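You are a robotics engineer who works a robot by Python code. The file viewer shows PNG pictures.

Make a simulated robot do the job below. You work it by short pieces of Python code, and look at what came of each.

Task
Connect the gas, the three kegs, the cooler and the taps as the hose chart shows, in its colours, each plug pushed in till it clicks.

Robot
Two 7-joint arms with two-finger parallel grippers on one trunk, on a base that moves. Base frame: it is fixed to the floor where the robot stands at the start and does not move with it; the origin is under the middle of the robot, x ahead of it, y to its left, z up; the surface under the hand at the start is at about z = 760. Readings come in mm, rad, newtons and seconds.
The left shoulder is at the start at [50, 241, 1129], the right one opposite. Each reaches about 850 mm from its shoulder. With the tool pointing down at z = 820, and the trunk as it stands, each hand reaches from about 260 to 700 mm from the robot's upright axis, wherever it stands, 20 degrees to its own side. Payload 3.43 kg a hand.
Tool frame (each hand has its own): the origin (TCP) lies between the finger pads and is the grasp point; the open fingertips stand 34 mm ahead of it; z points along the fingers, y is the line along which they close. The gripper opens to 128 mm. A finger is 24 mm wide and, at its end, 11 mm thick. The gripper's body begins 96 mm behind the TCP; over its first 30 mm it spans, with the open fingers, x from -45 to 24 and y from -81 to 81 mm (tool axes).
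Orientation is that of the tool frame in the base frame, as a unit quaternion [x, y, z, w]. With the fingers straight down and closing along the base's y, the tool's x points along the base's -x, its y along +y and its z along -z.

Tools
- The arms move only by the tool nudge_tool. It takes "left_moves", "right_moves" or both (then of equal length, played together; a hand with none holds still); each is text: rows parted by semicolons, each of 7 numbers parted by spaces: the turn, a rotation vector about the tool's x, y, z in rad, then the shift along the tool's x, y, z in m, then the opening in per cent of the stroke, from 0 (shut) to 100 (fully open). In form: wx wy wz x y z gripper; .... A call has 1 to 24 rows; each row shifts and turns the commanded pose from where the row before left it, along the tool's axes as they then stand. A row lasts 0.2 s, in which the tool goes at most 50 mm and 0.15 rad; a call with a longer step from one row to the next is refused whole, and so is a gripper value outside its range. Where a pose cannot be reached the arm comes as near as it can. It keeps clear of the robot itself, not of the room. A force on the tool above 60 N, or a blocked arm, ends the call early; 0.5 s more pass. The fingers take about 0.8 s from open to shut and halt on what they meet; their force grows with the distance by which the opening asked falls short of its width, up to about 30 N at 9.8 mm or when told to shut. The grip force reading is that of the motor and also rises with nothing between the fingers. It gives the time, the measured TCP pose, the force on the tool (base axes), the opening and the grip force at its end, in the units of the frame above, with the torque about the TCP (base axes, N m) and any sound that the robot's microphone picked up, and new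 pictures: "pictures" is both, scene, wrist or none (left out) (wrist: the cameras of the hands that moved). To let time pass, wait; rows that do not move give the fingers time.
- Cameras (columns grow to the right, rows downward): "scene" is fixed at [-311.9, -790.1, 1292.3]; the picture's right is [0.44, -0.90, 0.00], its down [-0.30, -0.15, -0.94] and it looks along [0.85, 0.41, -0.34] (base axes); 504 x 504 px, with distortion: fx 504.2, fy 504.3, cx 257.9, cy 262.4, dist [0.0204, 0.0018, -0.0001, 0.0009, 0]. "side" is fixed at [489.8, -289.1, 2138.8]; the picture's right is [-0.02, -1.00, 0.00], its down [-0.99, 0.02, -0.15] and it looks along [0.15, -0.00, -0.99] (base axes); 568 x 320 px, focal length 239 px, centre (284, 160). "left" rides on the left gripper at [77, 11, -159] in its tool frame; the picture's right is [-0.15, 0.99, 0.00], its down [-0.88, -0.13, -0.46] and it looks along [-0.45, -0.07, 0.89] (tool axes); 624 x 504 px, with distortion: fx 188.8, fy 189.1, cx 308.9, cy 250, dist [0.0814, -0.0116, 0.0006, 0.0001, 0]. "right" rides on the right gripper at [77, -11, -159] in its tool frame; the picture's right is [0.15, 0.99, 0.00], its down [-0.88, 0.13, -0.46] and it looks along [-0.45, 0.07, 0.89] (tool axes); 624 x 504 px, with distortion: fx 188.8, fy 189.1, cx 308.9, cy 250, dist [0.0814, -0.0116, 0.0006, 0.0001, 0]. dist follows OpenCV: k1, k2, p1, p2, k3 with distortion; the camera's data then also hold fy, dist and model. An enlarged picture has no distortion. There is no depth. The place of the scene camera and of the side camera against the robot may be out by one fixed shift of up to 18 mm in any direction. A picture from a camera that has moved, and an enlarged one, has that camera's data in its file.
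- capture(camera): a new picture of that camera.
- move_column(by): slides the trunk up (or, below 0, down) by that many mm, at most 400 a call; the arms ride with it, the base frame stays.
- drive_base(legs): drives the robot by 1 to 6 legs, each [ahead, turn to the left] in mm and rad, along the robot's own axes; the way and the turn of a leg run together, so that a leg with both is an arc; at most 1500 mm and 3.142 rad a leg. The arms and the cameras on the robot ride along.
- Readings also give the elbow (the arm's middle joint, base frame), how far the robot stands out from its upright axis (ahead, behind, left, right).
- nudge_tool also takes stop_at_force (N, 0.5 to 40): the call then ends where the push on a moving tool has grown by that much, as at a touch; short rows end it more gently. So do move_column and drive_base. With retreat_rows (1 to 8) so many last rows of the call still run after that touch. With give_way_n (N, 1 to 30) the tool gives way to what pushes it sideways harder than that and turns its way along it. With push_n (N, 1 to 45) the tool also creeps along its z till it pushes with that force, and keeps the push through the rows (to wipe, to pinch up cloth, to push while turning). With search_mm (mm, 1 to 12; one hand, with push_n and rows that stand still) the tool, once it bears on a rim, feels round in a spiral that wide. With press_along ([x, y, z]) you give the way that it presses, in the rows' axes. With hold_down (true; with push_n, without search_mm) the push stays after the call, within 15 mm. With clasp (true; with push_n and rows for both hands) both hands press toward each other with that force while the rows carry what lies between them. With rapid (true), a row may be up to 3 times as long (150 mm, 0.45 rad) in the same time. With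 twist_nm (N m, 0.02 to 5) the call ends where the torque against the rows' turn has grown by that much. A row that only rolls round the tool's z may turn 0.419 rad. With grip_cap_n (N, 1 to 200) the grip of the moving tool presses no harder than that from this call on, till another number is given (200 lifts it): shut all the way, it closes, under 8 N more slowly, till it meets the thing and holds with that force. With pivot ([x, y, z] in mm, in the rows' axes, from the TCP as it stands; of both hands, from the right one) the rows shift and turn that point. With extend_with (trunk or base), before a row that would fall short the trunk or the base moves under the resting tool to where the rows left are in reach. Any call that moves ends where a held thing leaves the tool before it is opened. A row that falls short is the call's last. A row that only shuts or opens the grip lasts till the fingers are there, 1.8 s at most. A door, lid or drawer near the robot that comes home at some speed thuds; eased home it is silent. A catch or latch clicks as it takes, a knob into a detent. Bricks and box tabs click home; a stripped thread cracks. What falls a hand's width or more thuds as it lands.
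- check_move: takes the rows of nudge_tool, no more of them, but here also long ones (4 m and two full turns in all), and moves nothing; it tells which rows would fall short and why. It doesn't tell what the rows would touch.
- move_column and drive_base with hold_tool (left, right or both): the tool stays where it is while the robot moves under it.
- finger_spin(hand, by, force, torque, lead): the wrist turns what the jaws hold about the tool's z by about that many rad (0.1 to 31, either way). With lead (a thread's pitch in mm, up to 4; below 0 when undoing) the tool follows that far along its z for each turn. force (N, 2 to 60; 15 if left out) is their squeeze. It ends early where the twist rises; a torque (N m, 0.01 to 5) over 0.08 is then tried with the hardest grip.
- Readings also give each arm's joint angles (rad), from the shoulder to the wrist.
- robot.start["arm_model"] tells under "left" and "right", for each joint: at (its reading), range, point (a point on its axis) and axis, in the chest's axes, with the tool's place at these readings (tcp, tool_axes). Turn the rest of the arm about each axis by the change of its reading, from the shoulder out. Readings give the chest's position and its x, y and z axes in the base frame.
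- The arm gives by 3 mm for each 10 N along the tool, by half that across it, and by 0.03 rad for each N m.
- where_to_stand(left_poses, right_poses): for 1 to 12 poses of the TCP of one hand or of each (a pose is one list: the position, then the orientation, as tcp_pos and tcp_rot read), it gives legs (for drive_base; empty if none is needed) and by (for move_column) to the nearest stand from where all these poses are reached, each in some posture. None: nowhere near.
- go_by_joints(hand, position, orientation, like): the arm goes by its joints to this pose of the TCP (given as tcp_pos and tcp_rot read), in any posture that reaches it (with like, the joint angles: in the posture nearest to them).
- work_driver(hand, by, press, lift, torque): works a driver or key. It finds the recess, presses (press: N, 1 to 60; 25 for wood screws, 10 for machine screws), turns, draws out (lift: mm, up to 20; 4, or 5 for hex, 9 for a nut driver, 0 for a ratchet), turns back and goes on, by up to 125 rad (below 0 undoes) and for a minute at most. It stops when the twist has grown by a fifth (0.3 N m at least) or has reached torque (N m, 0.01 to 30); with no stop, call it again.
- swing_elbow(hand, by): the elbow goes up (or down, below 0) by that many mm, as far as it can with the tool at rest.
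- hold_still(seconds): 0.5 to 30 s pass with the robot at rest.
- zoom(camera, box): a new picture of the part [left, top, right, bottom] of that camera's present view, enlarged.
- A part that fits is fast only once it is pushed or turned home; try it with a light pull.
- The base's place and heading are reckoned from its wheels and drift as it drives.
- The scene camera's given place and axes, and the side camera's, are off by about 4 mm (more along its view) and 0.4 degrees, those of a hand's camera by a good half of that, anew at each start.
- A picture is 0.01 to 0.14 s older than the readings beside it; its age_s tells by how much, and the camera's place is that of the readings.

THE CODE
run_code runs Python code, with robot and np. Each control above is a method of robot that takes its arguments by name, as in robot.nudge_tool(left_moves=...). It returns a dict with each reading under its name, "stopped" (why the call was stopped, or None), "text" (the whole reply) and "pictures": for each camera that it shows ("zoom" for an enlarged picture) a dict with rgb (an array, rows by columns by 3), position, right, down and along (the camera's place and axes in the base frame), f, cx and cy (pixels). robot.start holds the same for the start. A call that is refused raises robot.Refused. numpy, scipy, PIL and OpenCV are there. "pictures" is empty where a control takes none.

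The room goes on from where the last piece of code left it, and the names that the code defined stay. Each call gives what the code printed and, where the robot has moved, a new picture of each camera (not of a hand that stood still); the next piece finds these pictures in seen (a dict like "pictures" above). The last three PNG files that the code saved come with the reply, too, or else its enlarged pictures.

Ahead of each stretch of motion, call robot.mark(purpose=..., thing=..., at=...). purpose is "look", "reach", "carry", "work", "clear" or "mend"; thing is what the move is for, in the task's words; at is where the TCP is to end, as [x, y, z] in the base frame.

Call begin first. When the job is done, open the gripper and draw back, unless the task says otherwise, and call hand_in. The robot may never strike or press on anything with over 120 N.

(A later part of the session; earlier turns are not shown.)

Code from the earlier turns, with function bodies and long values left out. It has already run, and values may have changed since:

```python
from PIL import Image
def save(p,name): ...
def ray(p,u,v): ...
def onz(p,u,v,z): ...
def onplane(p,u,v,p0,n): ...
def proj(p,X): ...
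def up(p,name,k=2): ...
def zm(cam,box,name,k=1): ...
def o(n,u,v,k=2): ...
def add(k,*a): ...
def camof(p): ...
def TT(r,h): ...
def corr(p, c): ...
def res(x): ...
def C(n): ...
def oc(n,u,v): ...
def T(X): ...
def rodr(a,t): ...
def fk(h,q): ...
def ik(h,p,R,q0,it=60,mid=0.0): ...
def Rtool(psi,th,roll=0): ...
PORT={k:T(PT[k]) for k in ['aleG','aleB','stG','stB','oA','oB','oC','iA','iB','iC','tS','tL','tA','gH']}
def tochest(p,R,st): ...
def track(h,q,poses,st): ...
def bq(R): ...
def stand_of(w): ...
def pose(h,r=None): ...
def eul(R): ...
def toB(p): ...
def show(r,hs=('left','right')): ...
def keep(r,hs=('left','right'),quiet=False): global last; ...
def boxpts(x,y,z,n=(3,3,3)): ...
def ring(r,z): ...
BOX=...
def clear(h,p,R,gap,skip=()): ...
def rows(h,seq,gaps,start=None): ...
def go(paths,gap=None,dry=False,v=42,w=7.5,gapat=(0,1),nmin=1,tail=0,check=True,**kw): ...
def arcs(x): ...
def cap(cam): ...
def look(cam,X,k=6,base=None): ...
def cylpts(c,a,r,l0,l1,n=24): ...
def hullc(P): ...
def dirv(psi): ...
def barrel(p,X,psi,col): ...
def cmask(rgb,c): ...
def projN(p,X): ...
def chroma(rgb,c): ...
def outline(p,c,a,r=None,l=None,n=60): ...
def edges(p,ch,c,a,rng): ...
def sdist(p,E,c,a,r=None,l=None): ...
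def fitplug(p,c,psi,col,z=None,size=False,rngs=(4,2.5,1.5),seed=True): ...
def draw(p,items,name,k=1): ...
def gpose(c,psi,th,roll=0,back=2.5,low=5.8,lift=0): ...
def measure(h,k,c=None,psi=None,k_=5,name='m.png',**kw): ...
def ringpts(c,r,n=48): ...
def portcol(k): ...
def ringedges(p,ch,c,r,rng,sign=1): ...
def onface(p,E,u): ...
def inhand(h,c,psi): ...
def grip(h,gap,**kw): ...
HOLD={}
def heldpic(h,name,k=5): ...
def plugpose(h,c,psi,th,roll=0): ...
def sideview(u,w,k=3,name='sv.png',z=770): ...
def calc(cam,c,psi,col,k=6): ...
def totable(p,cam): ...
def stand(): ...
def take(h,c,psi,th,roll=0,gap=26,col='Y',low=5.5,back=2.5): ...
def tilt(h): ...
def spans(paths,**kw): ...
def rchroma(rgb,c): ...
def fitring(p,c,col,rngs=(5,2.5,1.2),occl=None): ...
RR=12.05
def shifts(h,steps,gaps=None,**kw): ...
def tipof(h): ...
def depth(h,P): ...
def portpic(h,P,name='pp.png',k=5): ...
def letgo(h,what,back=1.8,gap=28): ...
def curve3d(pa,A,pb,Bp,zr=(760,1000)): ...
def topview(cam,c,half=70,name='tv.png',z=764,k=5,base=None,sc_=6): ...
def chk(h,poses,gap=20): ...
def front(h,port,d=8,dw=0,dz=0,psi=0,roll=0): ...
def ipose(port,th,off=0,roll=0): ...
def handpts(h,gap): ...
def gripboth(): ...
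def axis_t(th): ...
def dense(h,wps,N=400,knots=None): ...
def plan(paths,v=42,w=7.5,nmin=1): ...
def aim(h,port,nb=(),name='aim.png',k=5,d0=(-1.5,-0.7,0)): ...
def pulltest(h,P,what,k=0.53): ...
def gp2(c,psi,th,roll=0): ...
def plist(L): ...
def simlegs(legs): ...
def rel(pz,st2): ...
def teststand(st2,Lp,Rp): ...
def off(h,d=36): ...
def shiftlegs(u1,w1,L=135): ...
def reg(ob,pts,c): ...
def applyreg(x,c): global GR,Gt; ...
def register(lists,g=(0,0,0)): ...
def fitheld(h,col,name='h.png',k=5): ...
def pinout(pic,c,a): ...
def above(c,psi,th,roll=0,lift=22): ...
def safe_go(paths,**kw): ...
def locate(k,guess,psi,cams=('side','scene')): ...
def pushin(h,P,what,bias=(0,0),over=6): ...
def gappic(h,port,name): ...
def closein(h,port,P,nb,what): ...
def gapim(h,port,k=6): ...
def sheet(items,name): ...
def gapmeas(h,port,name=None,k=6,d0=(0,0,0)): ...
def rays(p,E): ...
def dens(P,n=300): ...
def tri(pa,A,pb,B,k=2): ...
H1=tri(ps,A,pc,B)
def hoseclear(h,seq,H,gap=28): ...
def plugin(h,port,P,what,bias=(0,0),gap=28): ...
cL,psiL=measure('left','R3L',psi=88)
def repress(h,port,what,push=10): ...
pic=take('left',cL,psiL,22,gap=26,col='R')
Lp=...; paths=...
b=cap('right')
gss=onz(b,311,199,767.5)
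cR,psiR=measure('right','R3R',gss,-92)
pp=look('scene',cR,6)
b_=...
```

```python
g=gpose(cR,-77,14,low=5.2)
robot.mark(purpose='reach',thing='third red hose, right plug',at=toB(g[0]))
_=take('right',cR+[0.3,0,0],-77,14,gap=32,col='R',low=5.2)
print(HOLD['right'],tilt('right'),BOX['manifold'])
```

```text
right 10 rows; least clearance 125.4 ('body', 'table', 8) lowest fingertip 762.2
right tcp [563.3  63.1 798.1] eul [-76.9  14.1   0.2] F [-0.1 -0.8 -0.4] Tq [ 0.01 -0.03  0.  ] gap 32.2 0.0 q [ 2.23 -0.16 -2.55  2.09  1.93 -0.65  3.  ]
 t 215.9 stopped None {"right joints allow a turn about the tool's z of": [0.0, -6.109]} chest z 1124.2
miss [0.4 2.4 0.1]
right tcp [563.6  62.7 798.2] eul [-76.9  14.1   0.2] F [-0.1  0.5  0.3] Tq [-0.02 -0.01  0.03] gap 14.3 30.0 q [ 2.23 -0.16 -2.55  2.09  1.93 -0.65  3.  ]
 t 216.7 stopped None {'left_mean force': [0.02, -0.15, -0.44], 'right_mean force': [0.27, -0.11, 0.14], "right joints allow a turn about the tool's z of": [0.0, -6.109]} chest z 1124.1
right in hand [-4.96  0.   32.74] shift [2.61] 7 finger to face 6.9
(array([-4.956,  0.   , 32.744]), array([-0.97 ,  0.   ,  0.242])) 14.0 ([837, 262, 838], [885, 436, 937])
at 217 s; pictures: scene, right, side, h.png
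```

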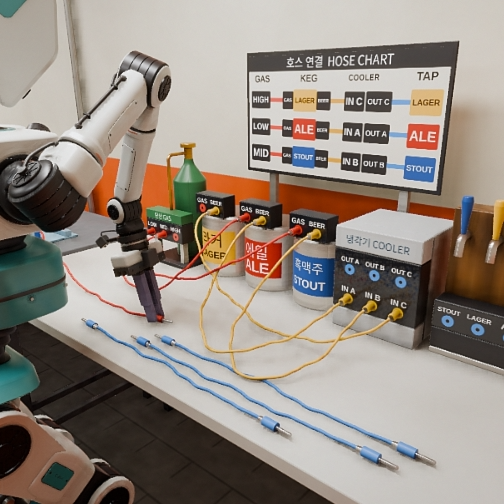

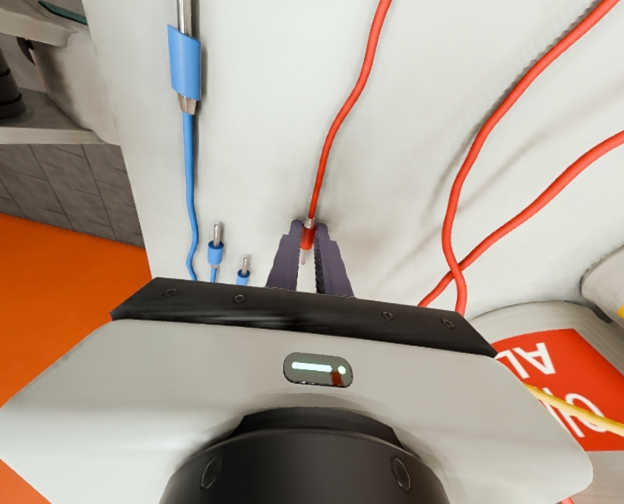

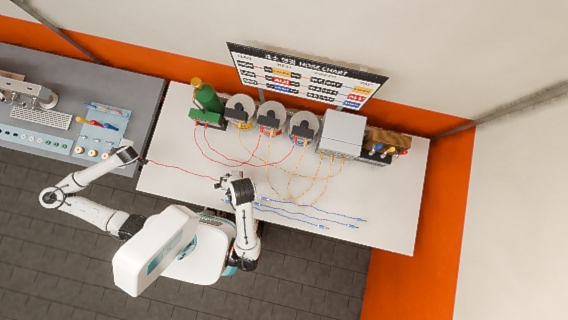

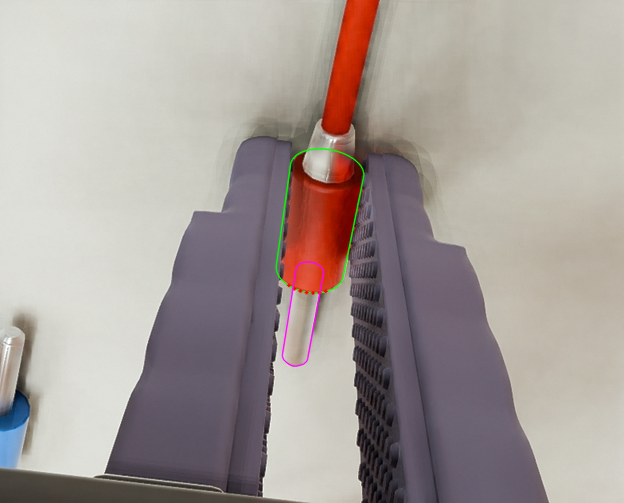

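```python
Lp=[plugpose('left',(590,650,968),78,39),plugpose('left',(690,400,940),28,26,-6),plugpose('left',(762,305,888),4,22.5,-11),front('left','gH',9,roll=-12)]
Rp=[plugpose('right',(568,54,860),-68,14),plugpose('right',(680,135,972),-24,14,11),plugpose('right',(780,190,968),-3,14,19),front('right','laG',9,roll=20)]
paths={'left':Lp,'right':Rp}; spans(paths,v=36)
P_=plan(paths,v=36); print(hoseclear('right',P_['right'],H1,15), hoseclear('left',P_['left'],H1,15))
def handhand(P_,gap=16):
    out=[]
    for a,b_ in zip(P_['left'],P_['right']):
        WL=np.vstack([v@a[1].T+a[0] for v in handpts('left',gap).values()]); WR=np.vstack([v@b_[1].T+b_[0] for v in handpts('right',gap).values()])
        out.append(np.linalg.norm(WL[:,None]-WR[None],axis=2).min().round())
    return np.array(out)
print(handhand(P_))
r=go(paths,dry=True,v=36)
```

```text
span [670. 649. 619. 578. 531. 483. 435. 387. 339. 292. 247. 203. 165. 143. 140. 142.]
[(np.float64(82.9), 'finger', 0), (np.float64(83.1), 'finger', 1), (np.float64(84.6), 'finger', 2)] [(np.float64(27.8), 'finger', 14), (np.float64(29.4), 'finger', 15), (np.float64(39.1), 'finger', 13)]
[267. 253. 233. 210. 188. 172. 159. 150. 144. 127. 103.  85.  70.  62.  55.  53.]
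left 16 rows; least clearance 38.4 ('finger', 'manifold', 15) lowest fingertip 849.1
right 16 rows; least clearance 45.9 ('finger', 'laBlk', 15) lowest fingertip 778.2
check: every row is in reach
at 218 s; pictures: scene, side
```

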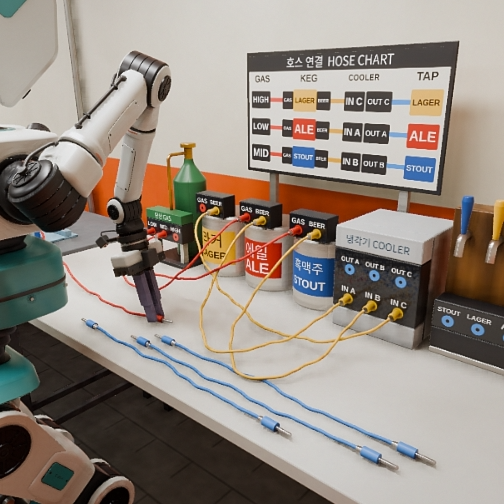

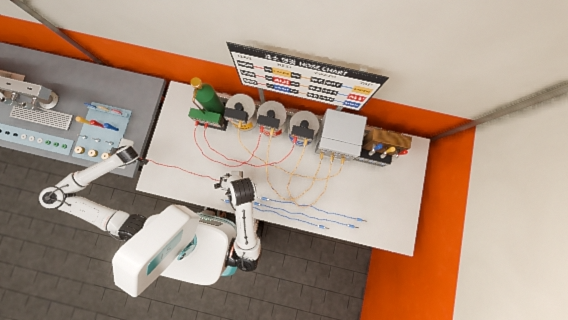

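```python
robot.mark(purpose='carry',thing='third red hose to gas HIGH and Lager GAS',at=toB(Rp[-1][0]))
r=go(paths,check=False,v=36)
if not r['stopped']:
    PLa=aim('left','gH',[],'a_left.png',d0=(0,-0.5,0))
    PRa=aim('right','laG',[],'a_right.png',d0=(0,-0.5,0))
    def scenecheck(h,port,P,name='sc.png'):
        pic=look('scene',PORT[port]-[15,0,0],6); cc,rr,E,e=fitring(pic,PORT[port],portcol(port)); d=cc-P
        p,R=pose(h); ic,ia=HOLD[h]; c=p+R@ic+d; a=R@ia
        u,v=proj(pic,cc-[20,0,0]).astype(int)
        draw(pic,[(projN(pic,ringpts(cc,RR)),(0,255,255),True),(pinout(pic,c,a),(255,0,255),True)],name,6)
        Image.open(name).crop((6*(u-90),6*(v-70),6*(u+90),6*(v+70))).save(name); print('scene ring',(cc-PORT[port]).round(2),round(rr,2))
    scenecheck('left','gH',PLa)
```

```text
left 16 rows; least clearance 38.4 ('finger', 'manifold', 15) lowest fingertip 849.1
right 16 rows; least clearance 45.9 ('finger', 'laBlk', 15) lowest fingertip 778.2
left tcp [776.1 300.  887.5] eul [  0.2  22.1 -12.1] F [-0.   0.6  0.3] Tq [ 0.02 -0.05  0.  ] gap 14.3 29.8 q [ 1.86  0.65 -2.03  1.8  -1.71  0.91 -1.88]
right tcp [796.  186.1 985.9] eul [-0.3 14.  20.1] F [ 0.3 -0.3 -1.3] Tq [ 0.03 -0.02 -0.01] gap 14.3 30.5 q [ 2.02  0.26 -2.    1.4   2.03 -0.95  1.05]
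 t 221.3 stopped None {"left joints allow a turn about the tool's z of": [1.047, -4.887], "right joints allow a turn about the tool's z of": [2.269, -4.014]} chest z 1126.7
  gH by size [ 0.88 -1.3   0.7 ] 38 0.03
left gH offset [ 0.69 -1.25  0.83] [-0. -0.  0.] | tip-port [-8.29 -0.13 -1.5 ] axis [1.    0.003 0.001]
  laG by size [ 0.65  1.03 -0.25] 45 0.033
right laG offset [ 0.82  1.11 -0.38] [-0. -0. -0.] | tip-port [-10.63  -1.9   -1.16] axis [ 1.    -0.005  0.001]
scene ring [ 0.    0.04 -0.16] 11.99
at 222 s; pictures: scene, right, left, side, a_left.png, a_right.png, sc.png
```

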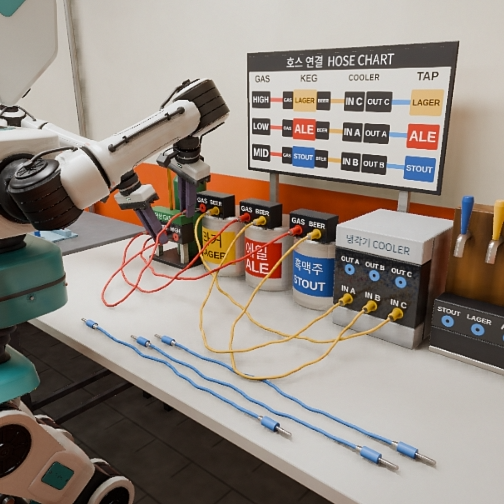

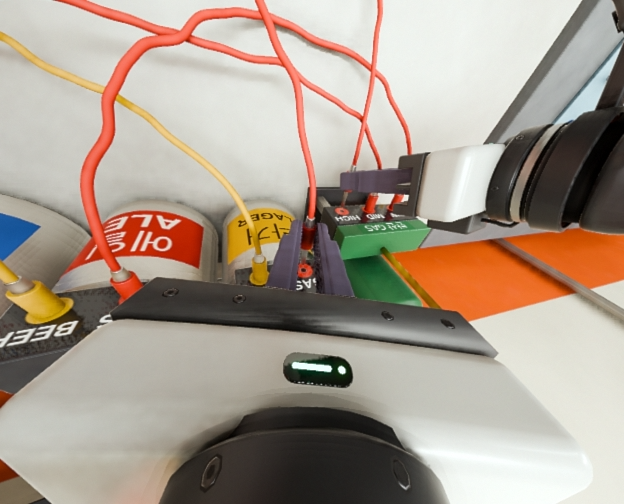

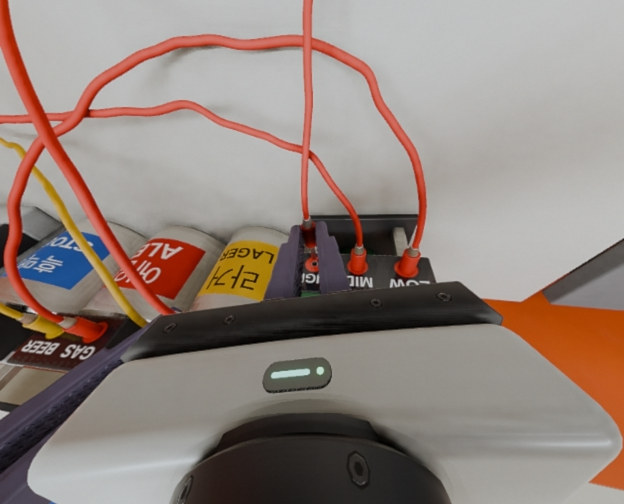

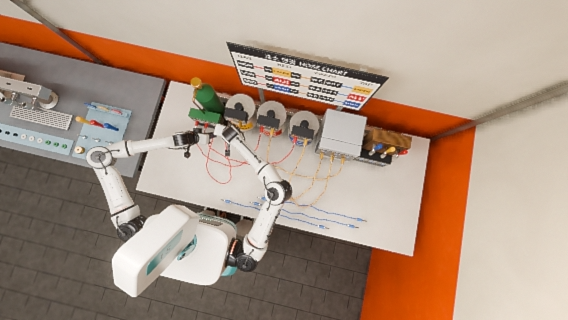

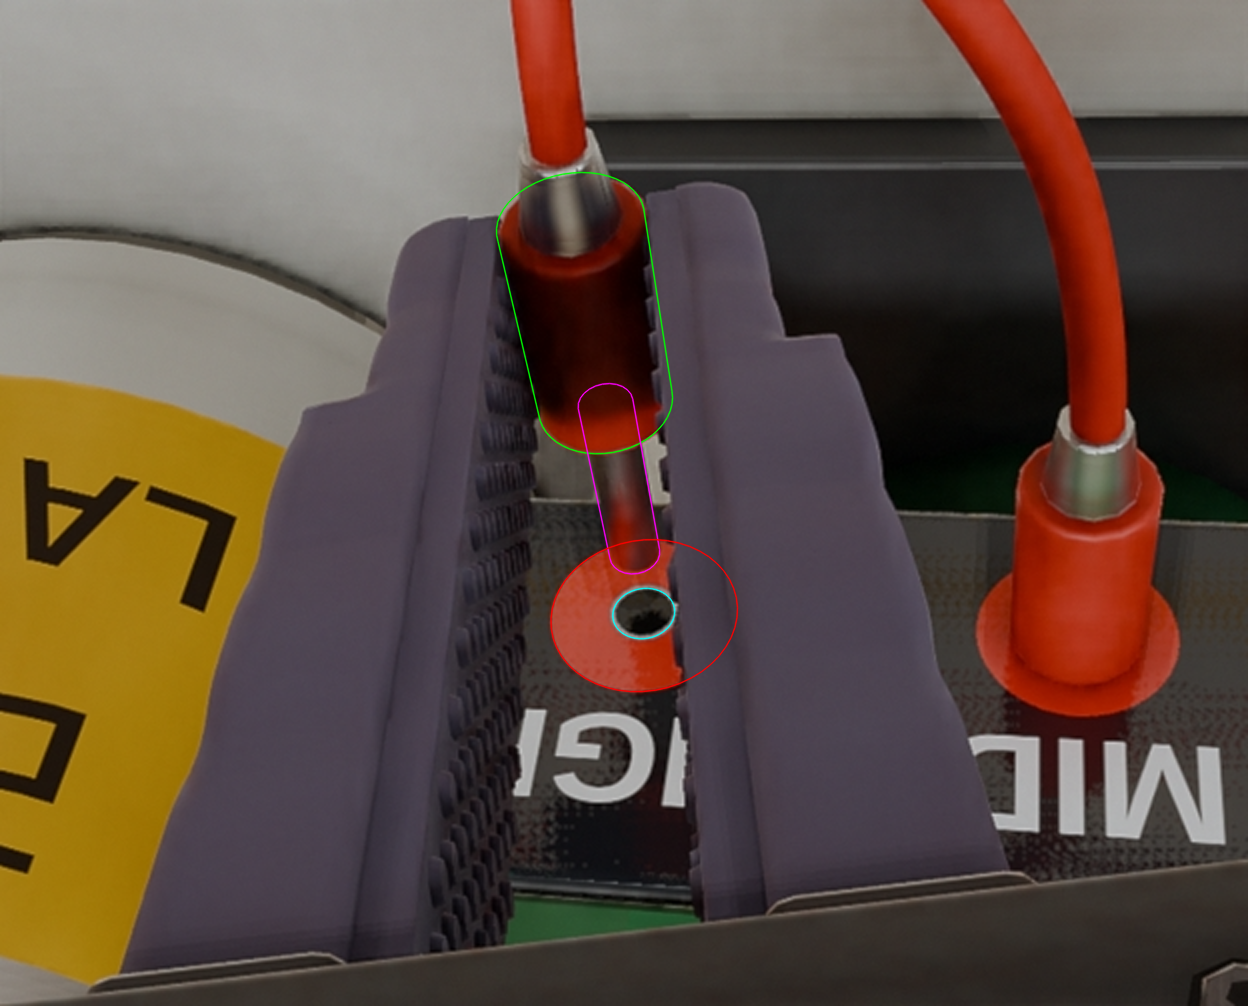

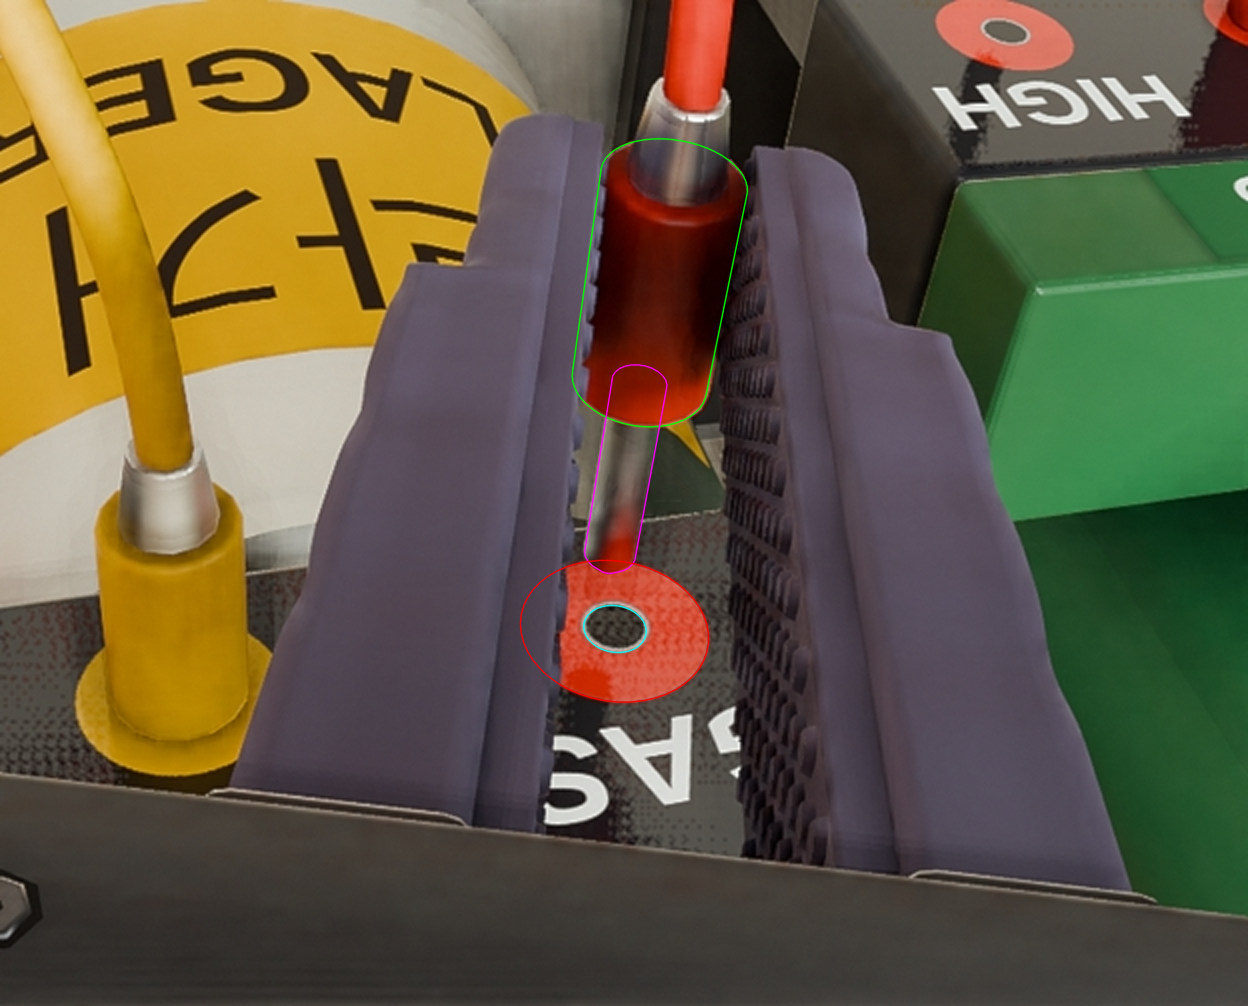

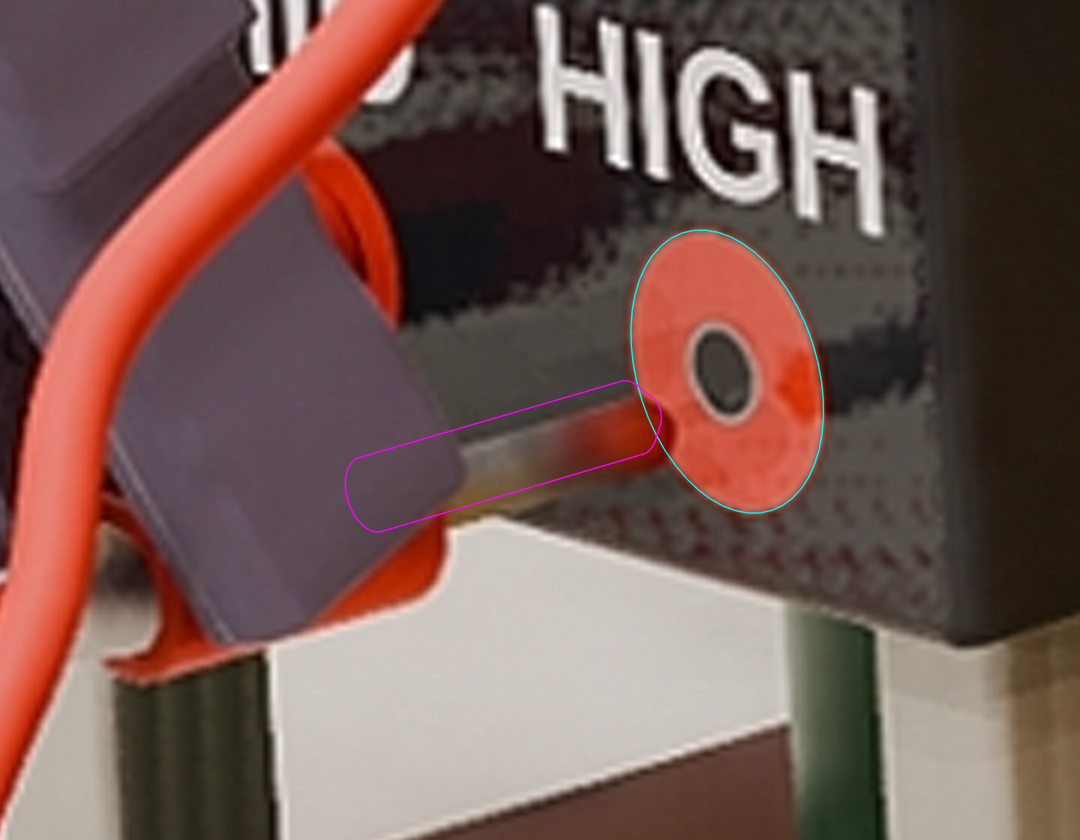

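```python
def alongray(h,t):
    p,R=pose(h); ic,ia=HOLD[h]; cam=R.T@(cap(h)['position']-p); r=ic+25*ia-cam; r/=np.linalg.norm(r); r[1]=0
    HOLD[h]=(ic+t*r,ia); print('hold',HOLD[h][0].round(2))
alongray('left',2.4)
scenecheck('left','gH',PLa,'sc.png'); scenecheck('right','laG',PRa,'sc2.png')
pic=look('right',PORT['gH']-[15,0,0],6); cc,rr,E,e=fitring(pic,PORT['gH'],'R'); d=cc-PLa
p,R=pose('left'); ic,ia=HOLD['left']
draw(pic,[(projN(pic,ringpts(cc,RR)),(0,255,255),True),(pinout(pic,p+R@ic+d,R@ia),(255,0,255),True)],'sc3.png',2); print(rr,cc-PORT['gH'])
depth('left',PLa); depth('right',PRa)
```

```text
hold [-1.87  0.   35.18]
scene ring [ 0.    0.04 -0.16] 11.99
scene ring [ 0.   -0.65 -0.05] 12.1
11.995640494785965 [0.    0.307 0.442]
   tip - port [-6.5 -0.5 -3. ]
   tip - port [-10.6  -1.9  -1.2]
at 222 s; pictures: sc.png, sc2.png, sc3.png
```

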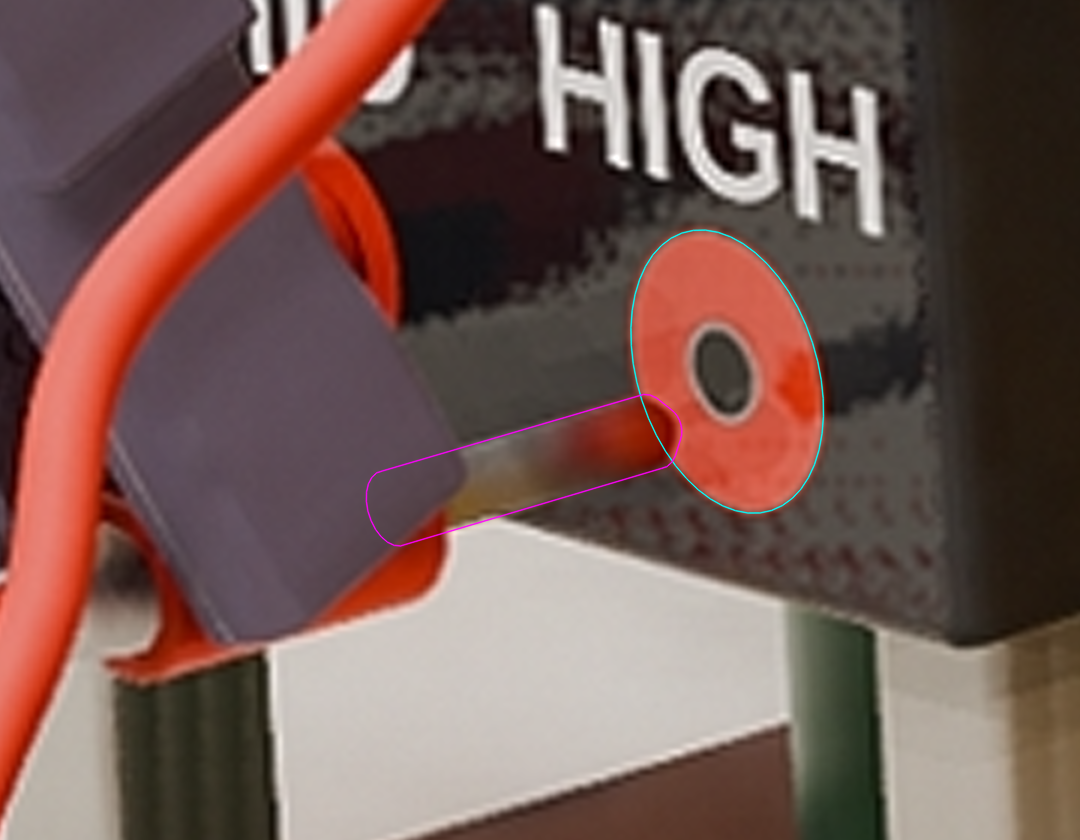

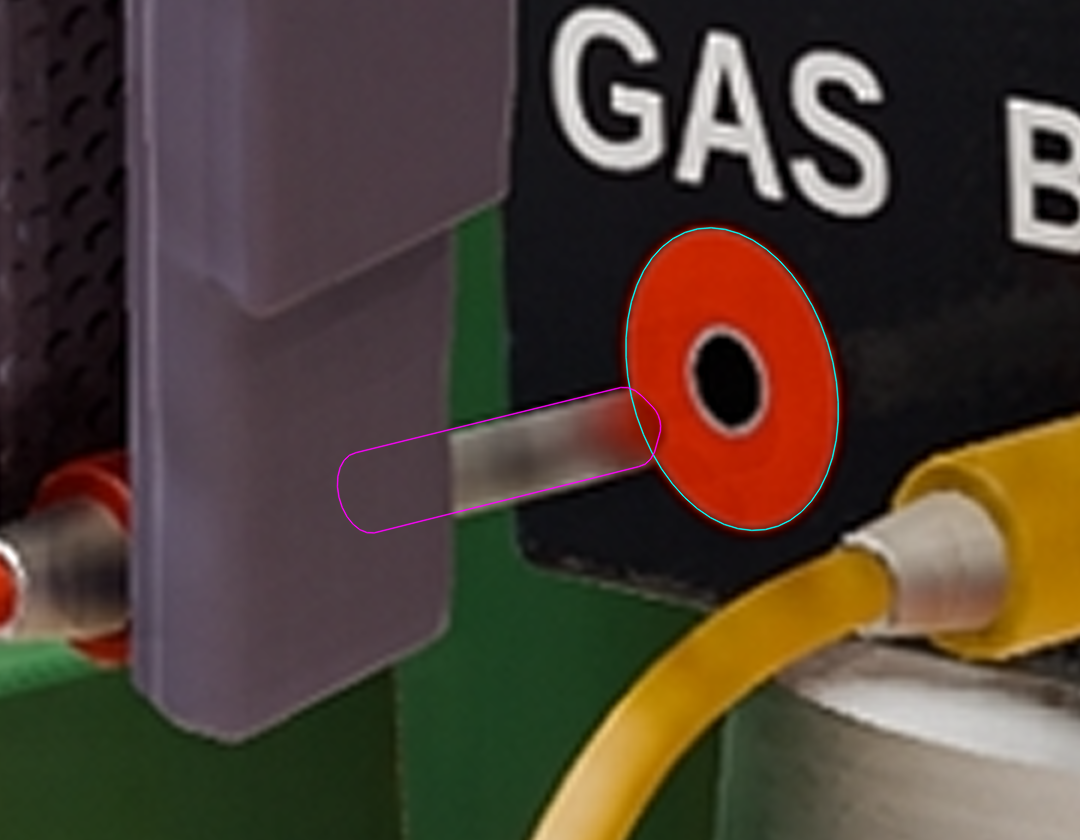

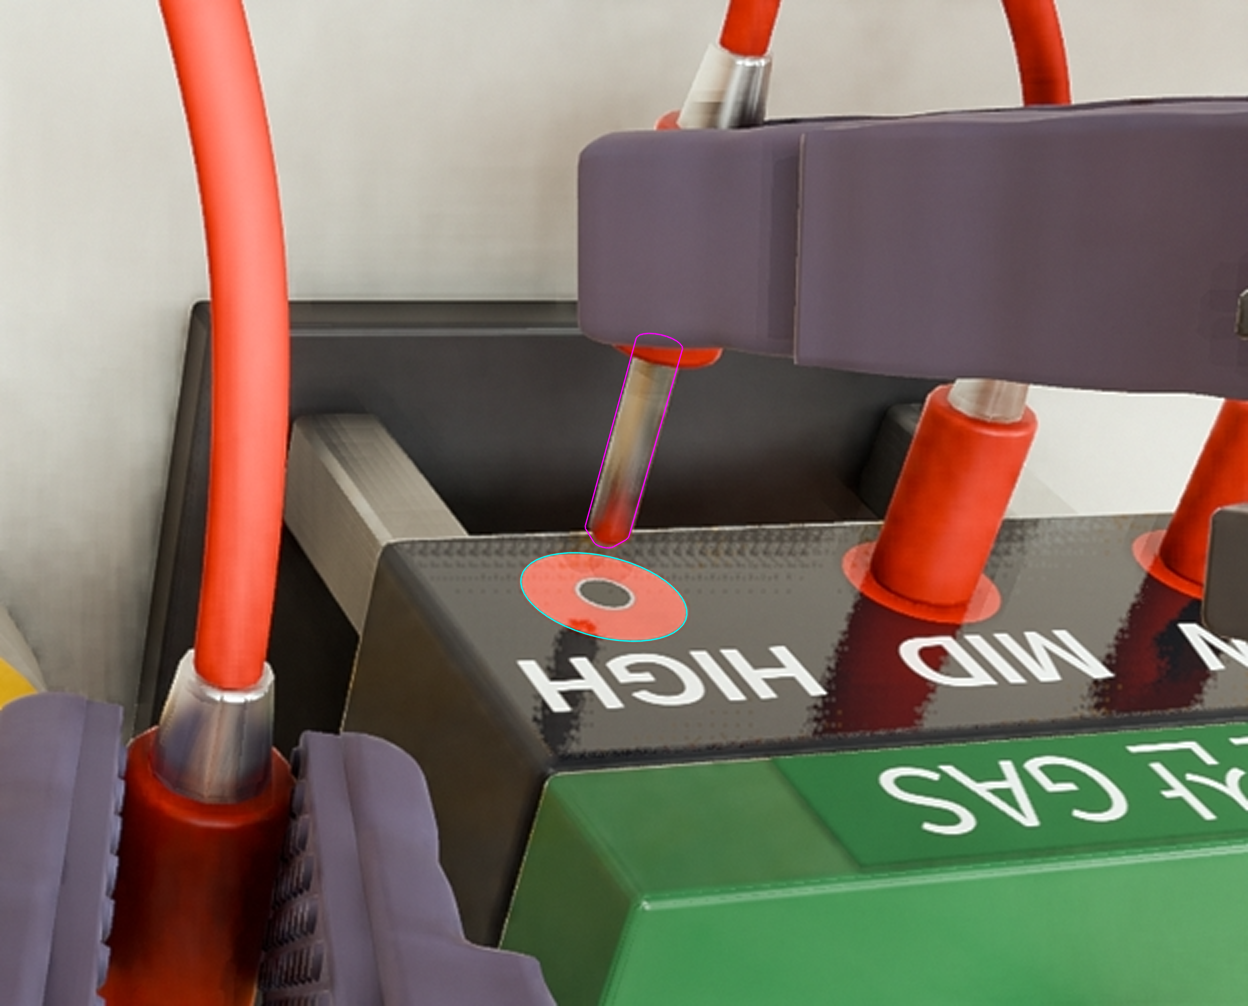

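```python
what='red hose plug into gas HIGH'
PLa=closein('left','gH',PLa,[],what)
scenecheck('left','gH',PLa,'sc.png')
```

```text
left tcp [780.3 300.3 890.7] eul [  0.3  21.9 -12. ] F [ 0.6  1.  -0.1] Tq [ 0.    0.   -0.02] gap 14.3 29.4 q [ 1.86  0.65 -2.02  1.79 -1.7   0.92 -1.89]
 t 222.4 stopped None {"left joints allow a turn about the tool's z of": [1.047, -4.887]} chest z 1126.7
  gH by size [ 0.18 -1.61  0.95] 40 0.03
left gH offset [ 0.08 -1.58  1.03] [-0. -0. -0.] | tip-port [-1.69  0.41 -0.22] axis [ 1.     0.005 -0.002]
scene ring [ 0.    0.06 -0.17] 11.98
at 223 s; pictures: scene, left, side, a_left.png, sc.png
```

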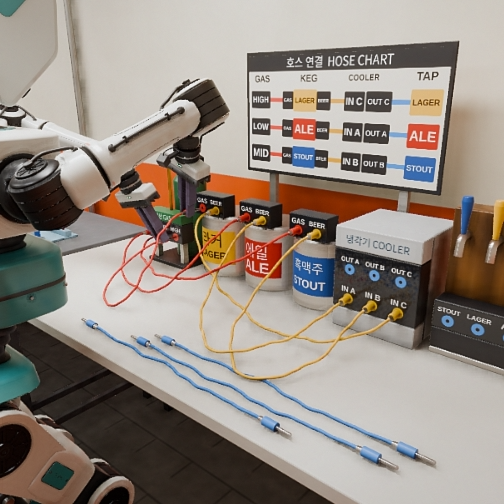

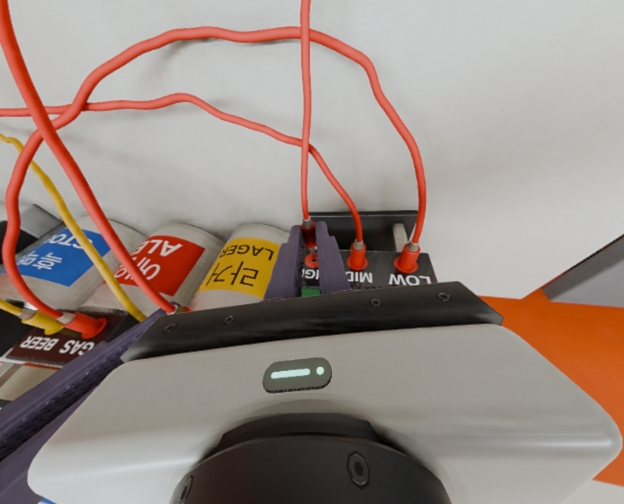

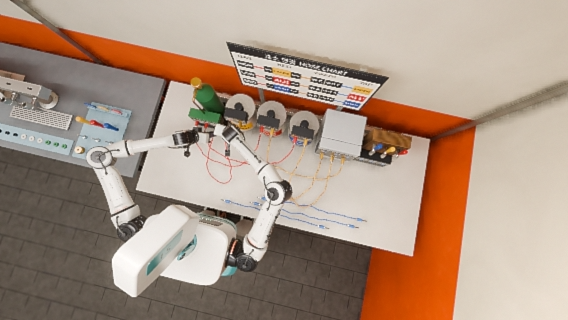

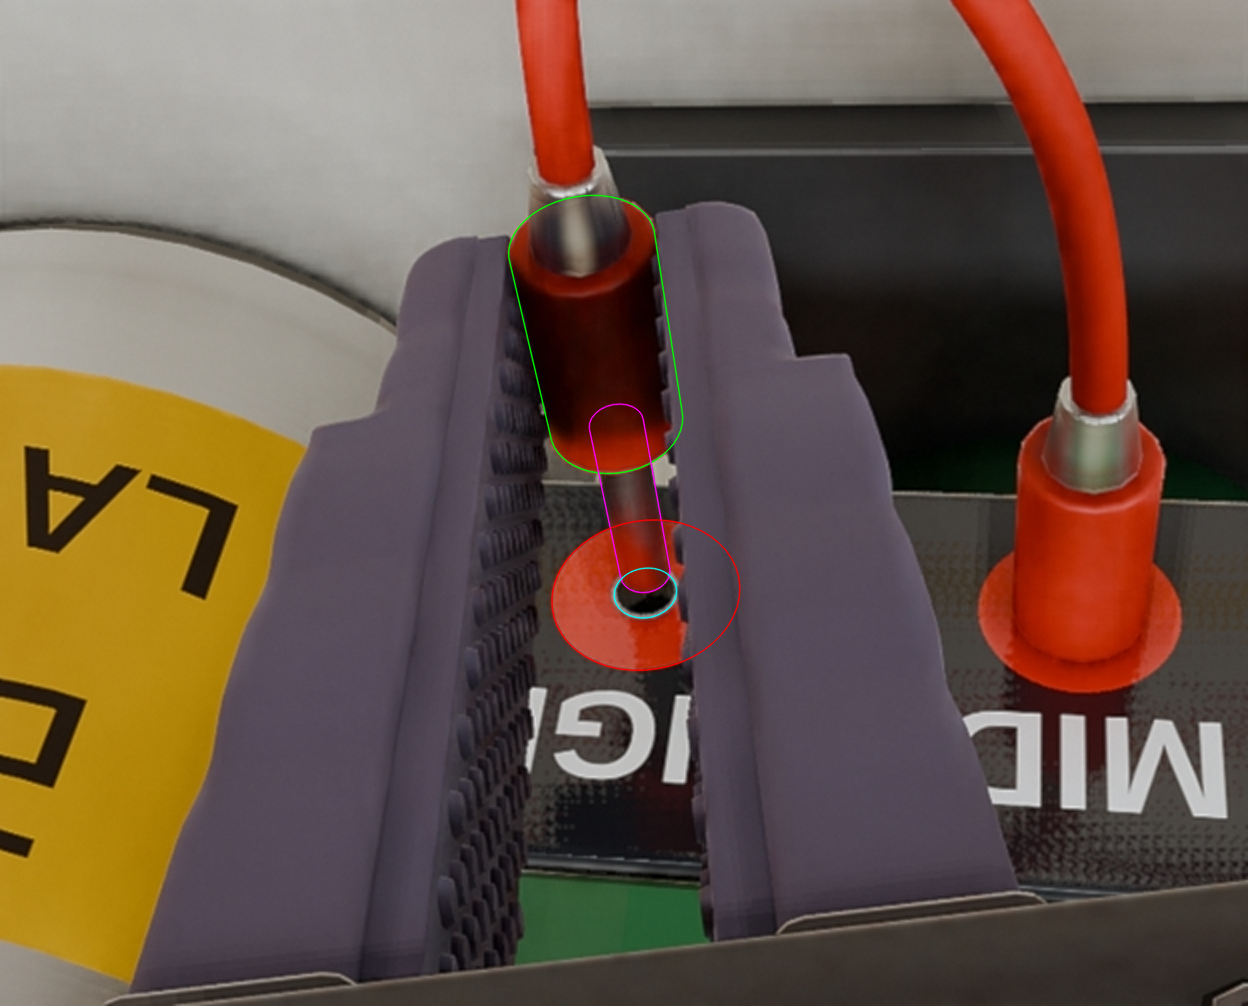

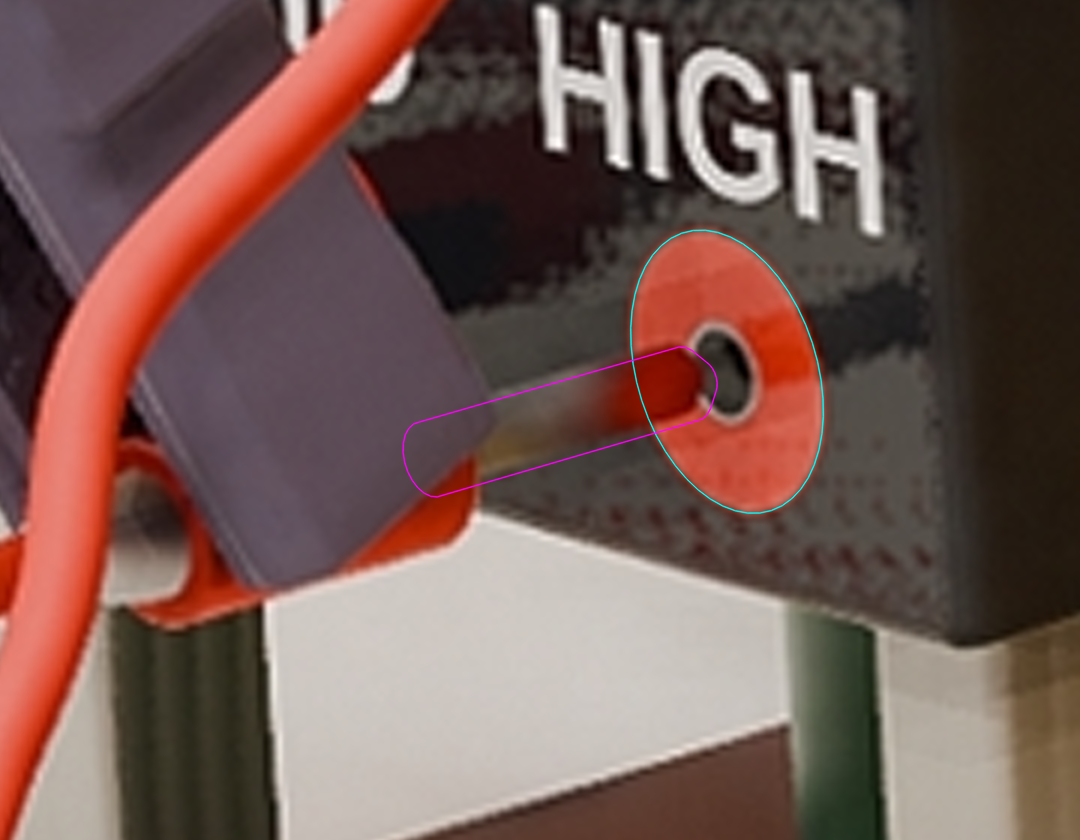

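```python
ok=plugin('left','gH',PLa,what)
if ok:
    what='red hose plug into Lager GAS'
    PRa=closein('right','laG',PRa,[],what)
    scenecheck('right','laG',PRa,'sc.png')
```

```text
left tcp [791.2 300.7 888.6] eul [  0.2  21.9 -12. ] F [-1.1 -0.6 -0.5] Tq [-0.08  0.01 -0.1 ] gap 14.3 29.5 q [ 1.84  0.63 -2.01  1.73 -1.67  0.91 -1.94]
 t 224.3 stopped None {"left joints allow a turn about the tool's z of": [1.047, -4.887]} chest z 1126.7
   tip - port [ 9.2  0.6 -2.3]
left tcp [813.1 300.6 890.1] eul [  0.1  20.9 -11.8] F [-13.3   0.    1. ] Tq [-0.03  0.33 -0.14] gap 14.3 30.1 q [ 1.83  0.58 -2.    1.61 -1.59  0.91 -2.05]
 t 226.5 stopped None {"left joints allow a turn about the tool's z of": [0.873, -5.061], 'heard': 'snap'} chest z 1128.0
   tip - port [30.6  0.4 -1.8]
left tcp [812.9 301.3 890.8] eul [  0.   21.9 -11.8] F [ 2.3 -1.7 -2.1] Tq [-0.04  0.1  -0.09] gap 14.5 30.1 q [ 1.83  0.59 -2.01  1.64 -1.62  0.9  -2.01]
 t 227.4 stopped None {'left_mean force': [1.58, -2.59, -2.73], 'right_mean force': [-0.37, 0.06, -0.14], "left joints allow a turn about the tool's z of": [0.873, -5.061]} chest z 1128.3
   tip - port [30.8  1.1 -0.1]
pull 2.1 holds
left tcp [812.9 302.5 891.2] eul [  0.   21.9 -11.8] F [-0.5 -0.6 -0.2] Tq [-0.    0.01  0.02] gap 28.5 0.1 q [ 1.83  0.6  -2.01  1.64 -1.62  0.9  -2.02]
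 t 228.1 stopped None {"left joints allow a turn about the tool's z of": [0.873, -5.061]} chest z 1127.6
right tcp [806.6 188.7 986.9] eul [-0.3 13.9 20.1] F [ 0.3 -1.1  0.4] Tq [-0.01 -0.02 -0.01] gap 14.3 29.6 q [ 2.    0.24 -1.98  1.34  2.04 -0.97  1.02]
 t 228.9 stopped None {"right joints allow a turn about the tool's z of": [2.269, -4.014]} chest z 1127.6
  laG by size [1.1  1.56 0.24] 42 0.035
right laG offset [1.05 1.55 0.28] [-0.  0. -0.] | tip-port [-0.33  0.29 -0.93] axis [ 1.    -0.004 -0.001]
scene ring [ 0.   -0.65 -0.05] 12.09
at 229 s; pictures: scene, right, left, side, gH.png, a_right.png, sc.png
```

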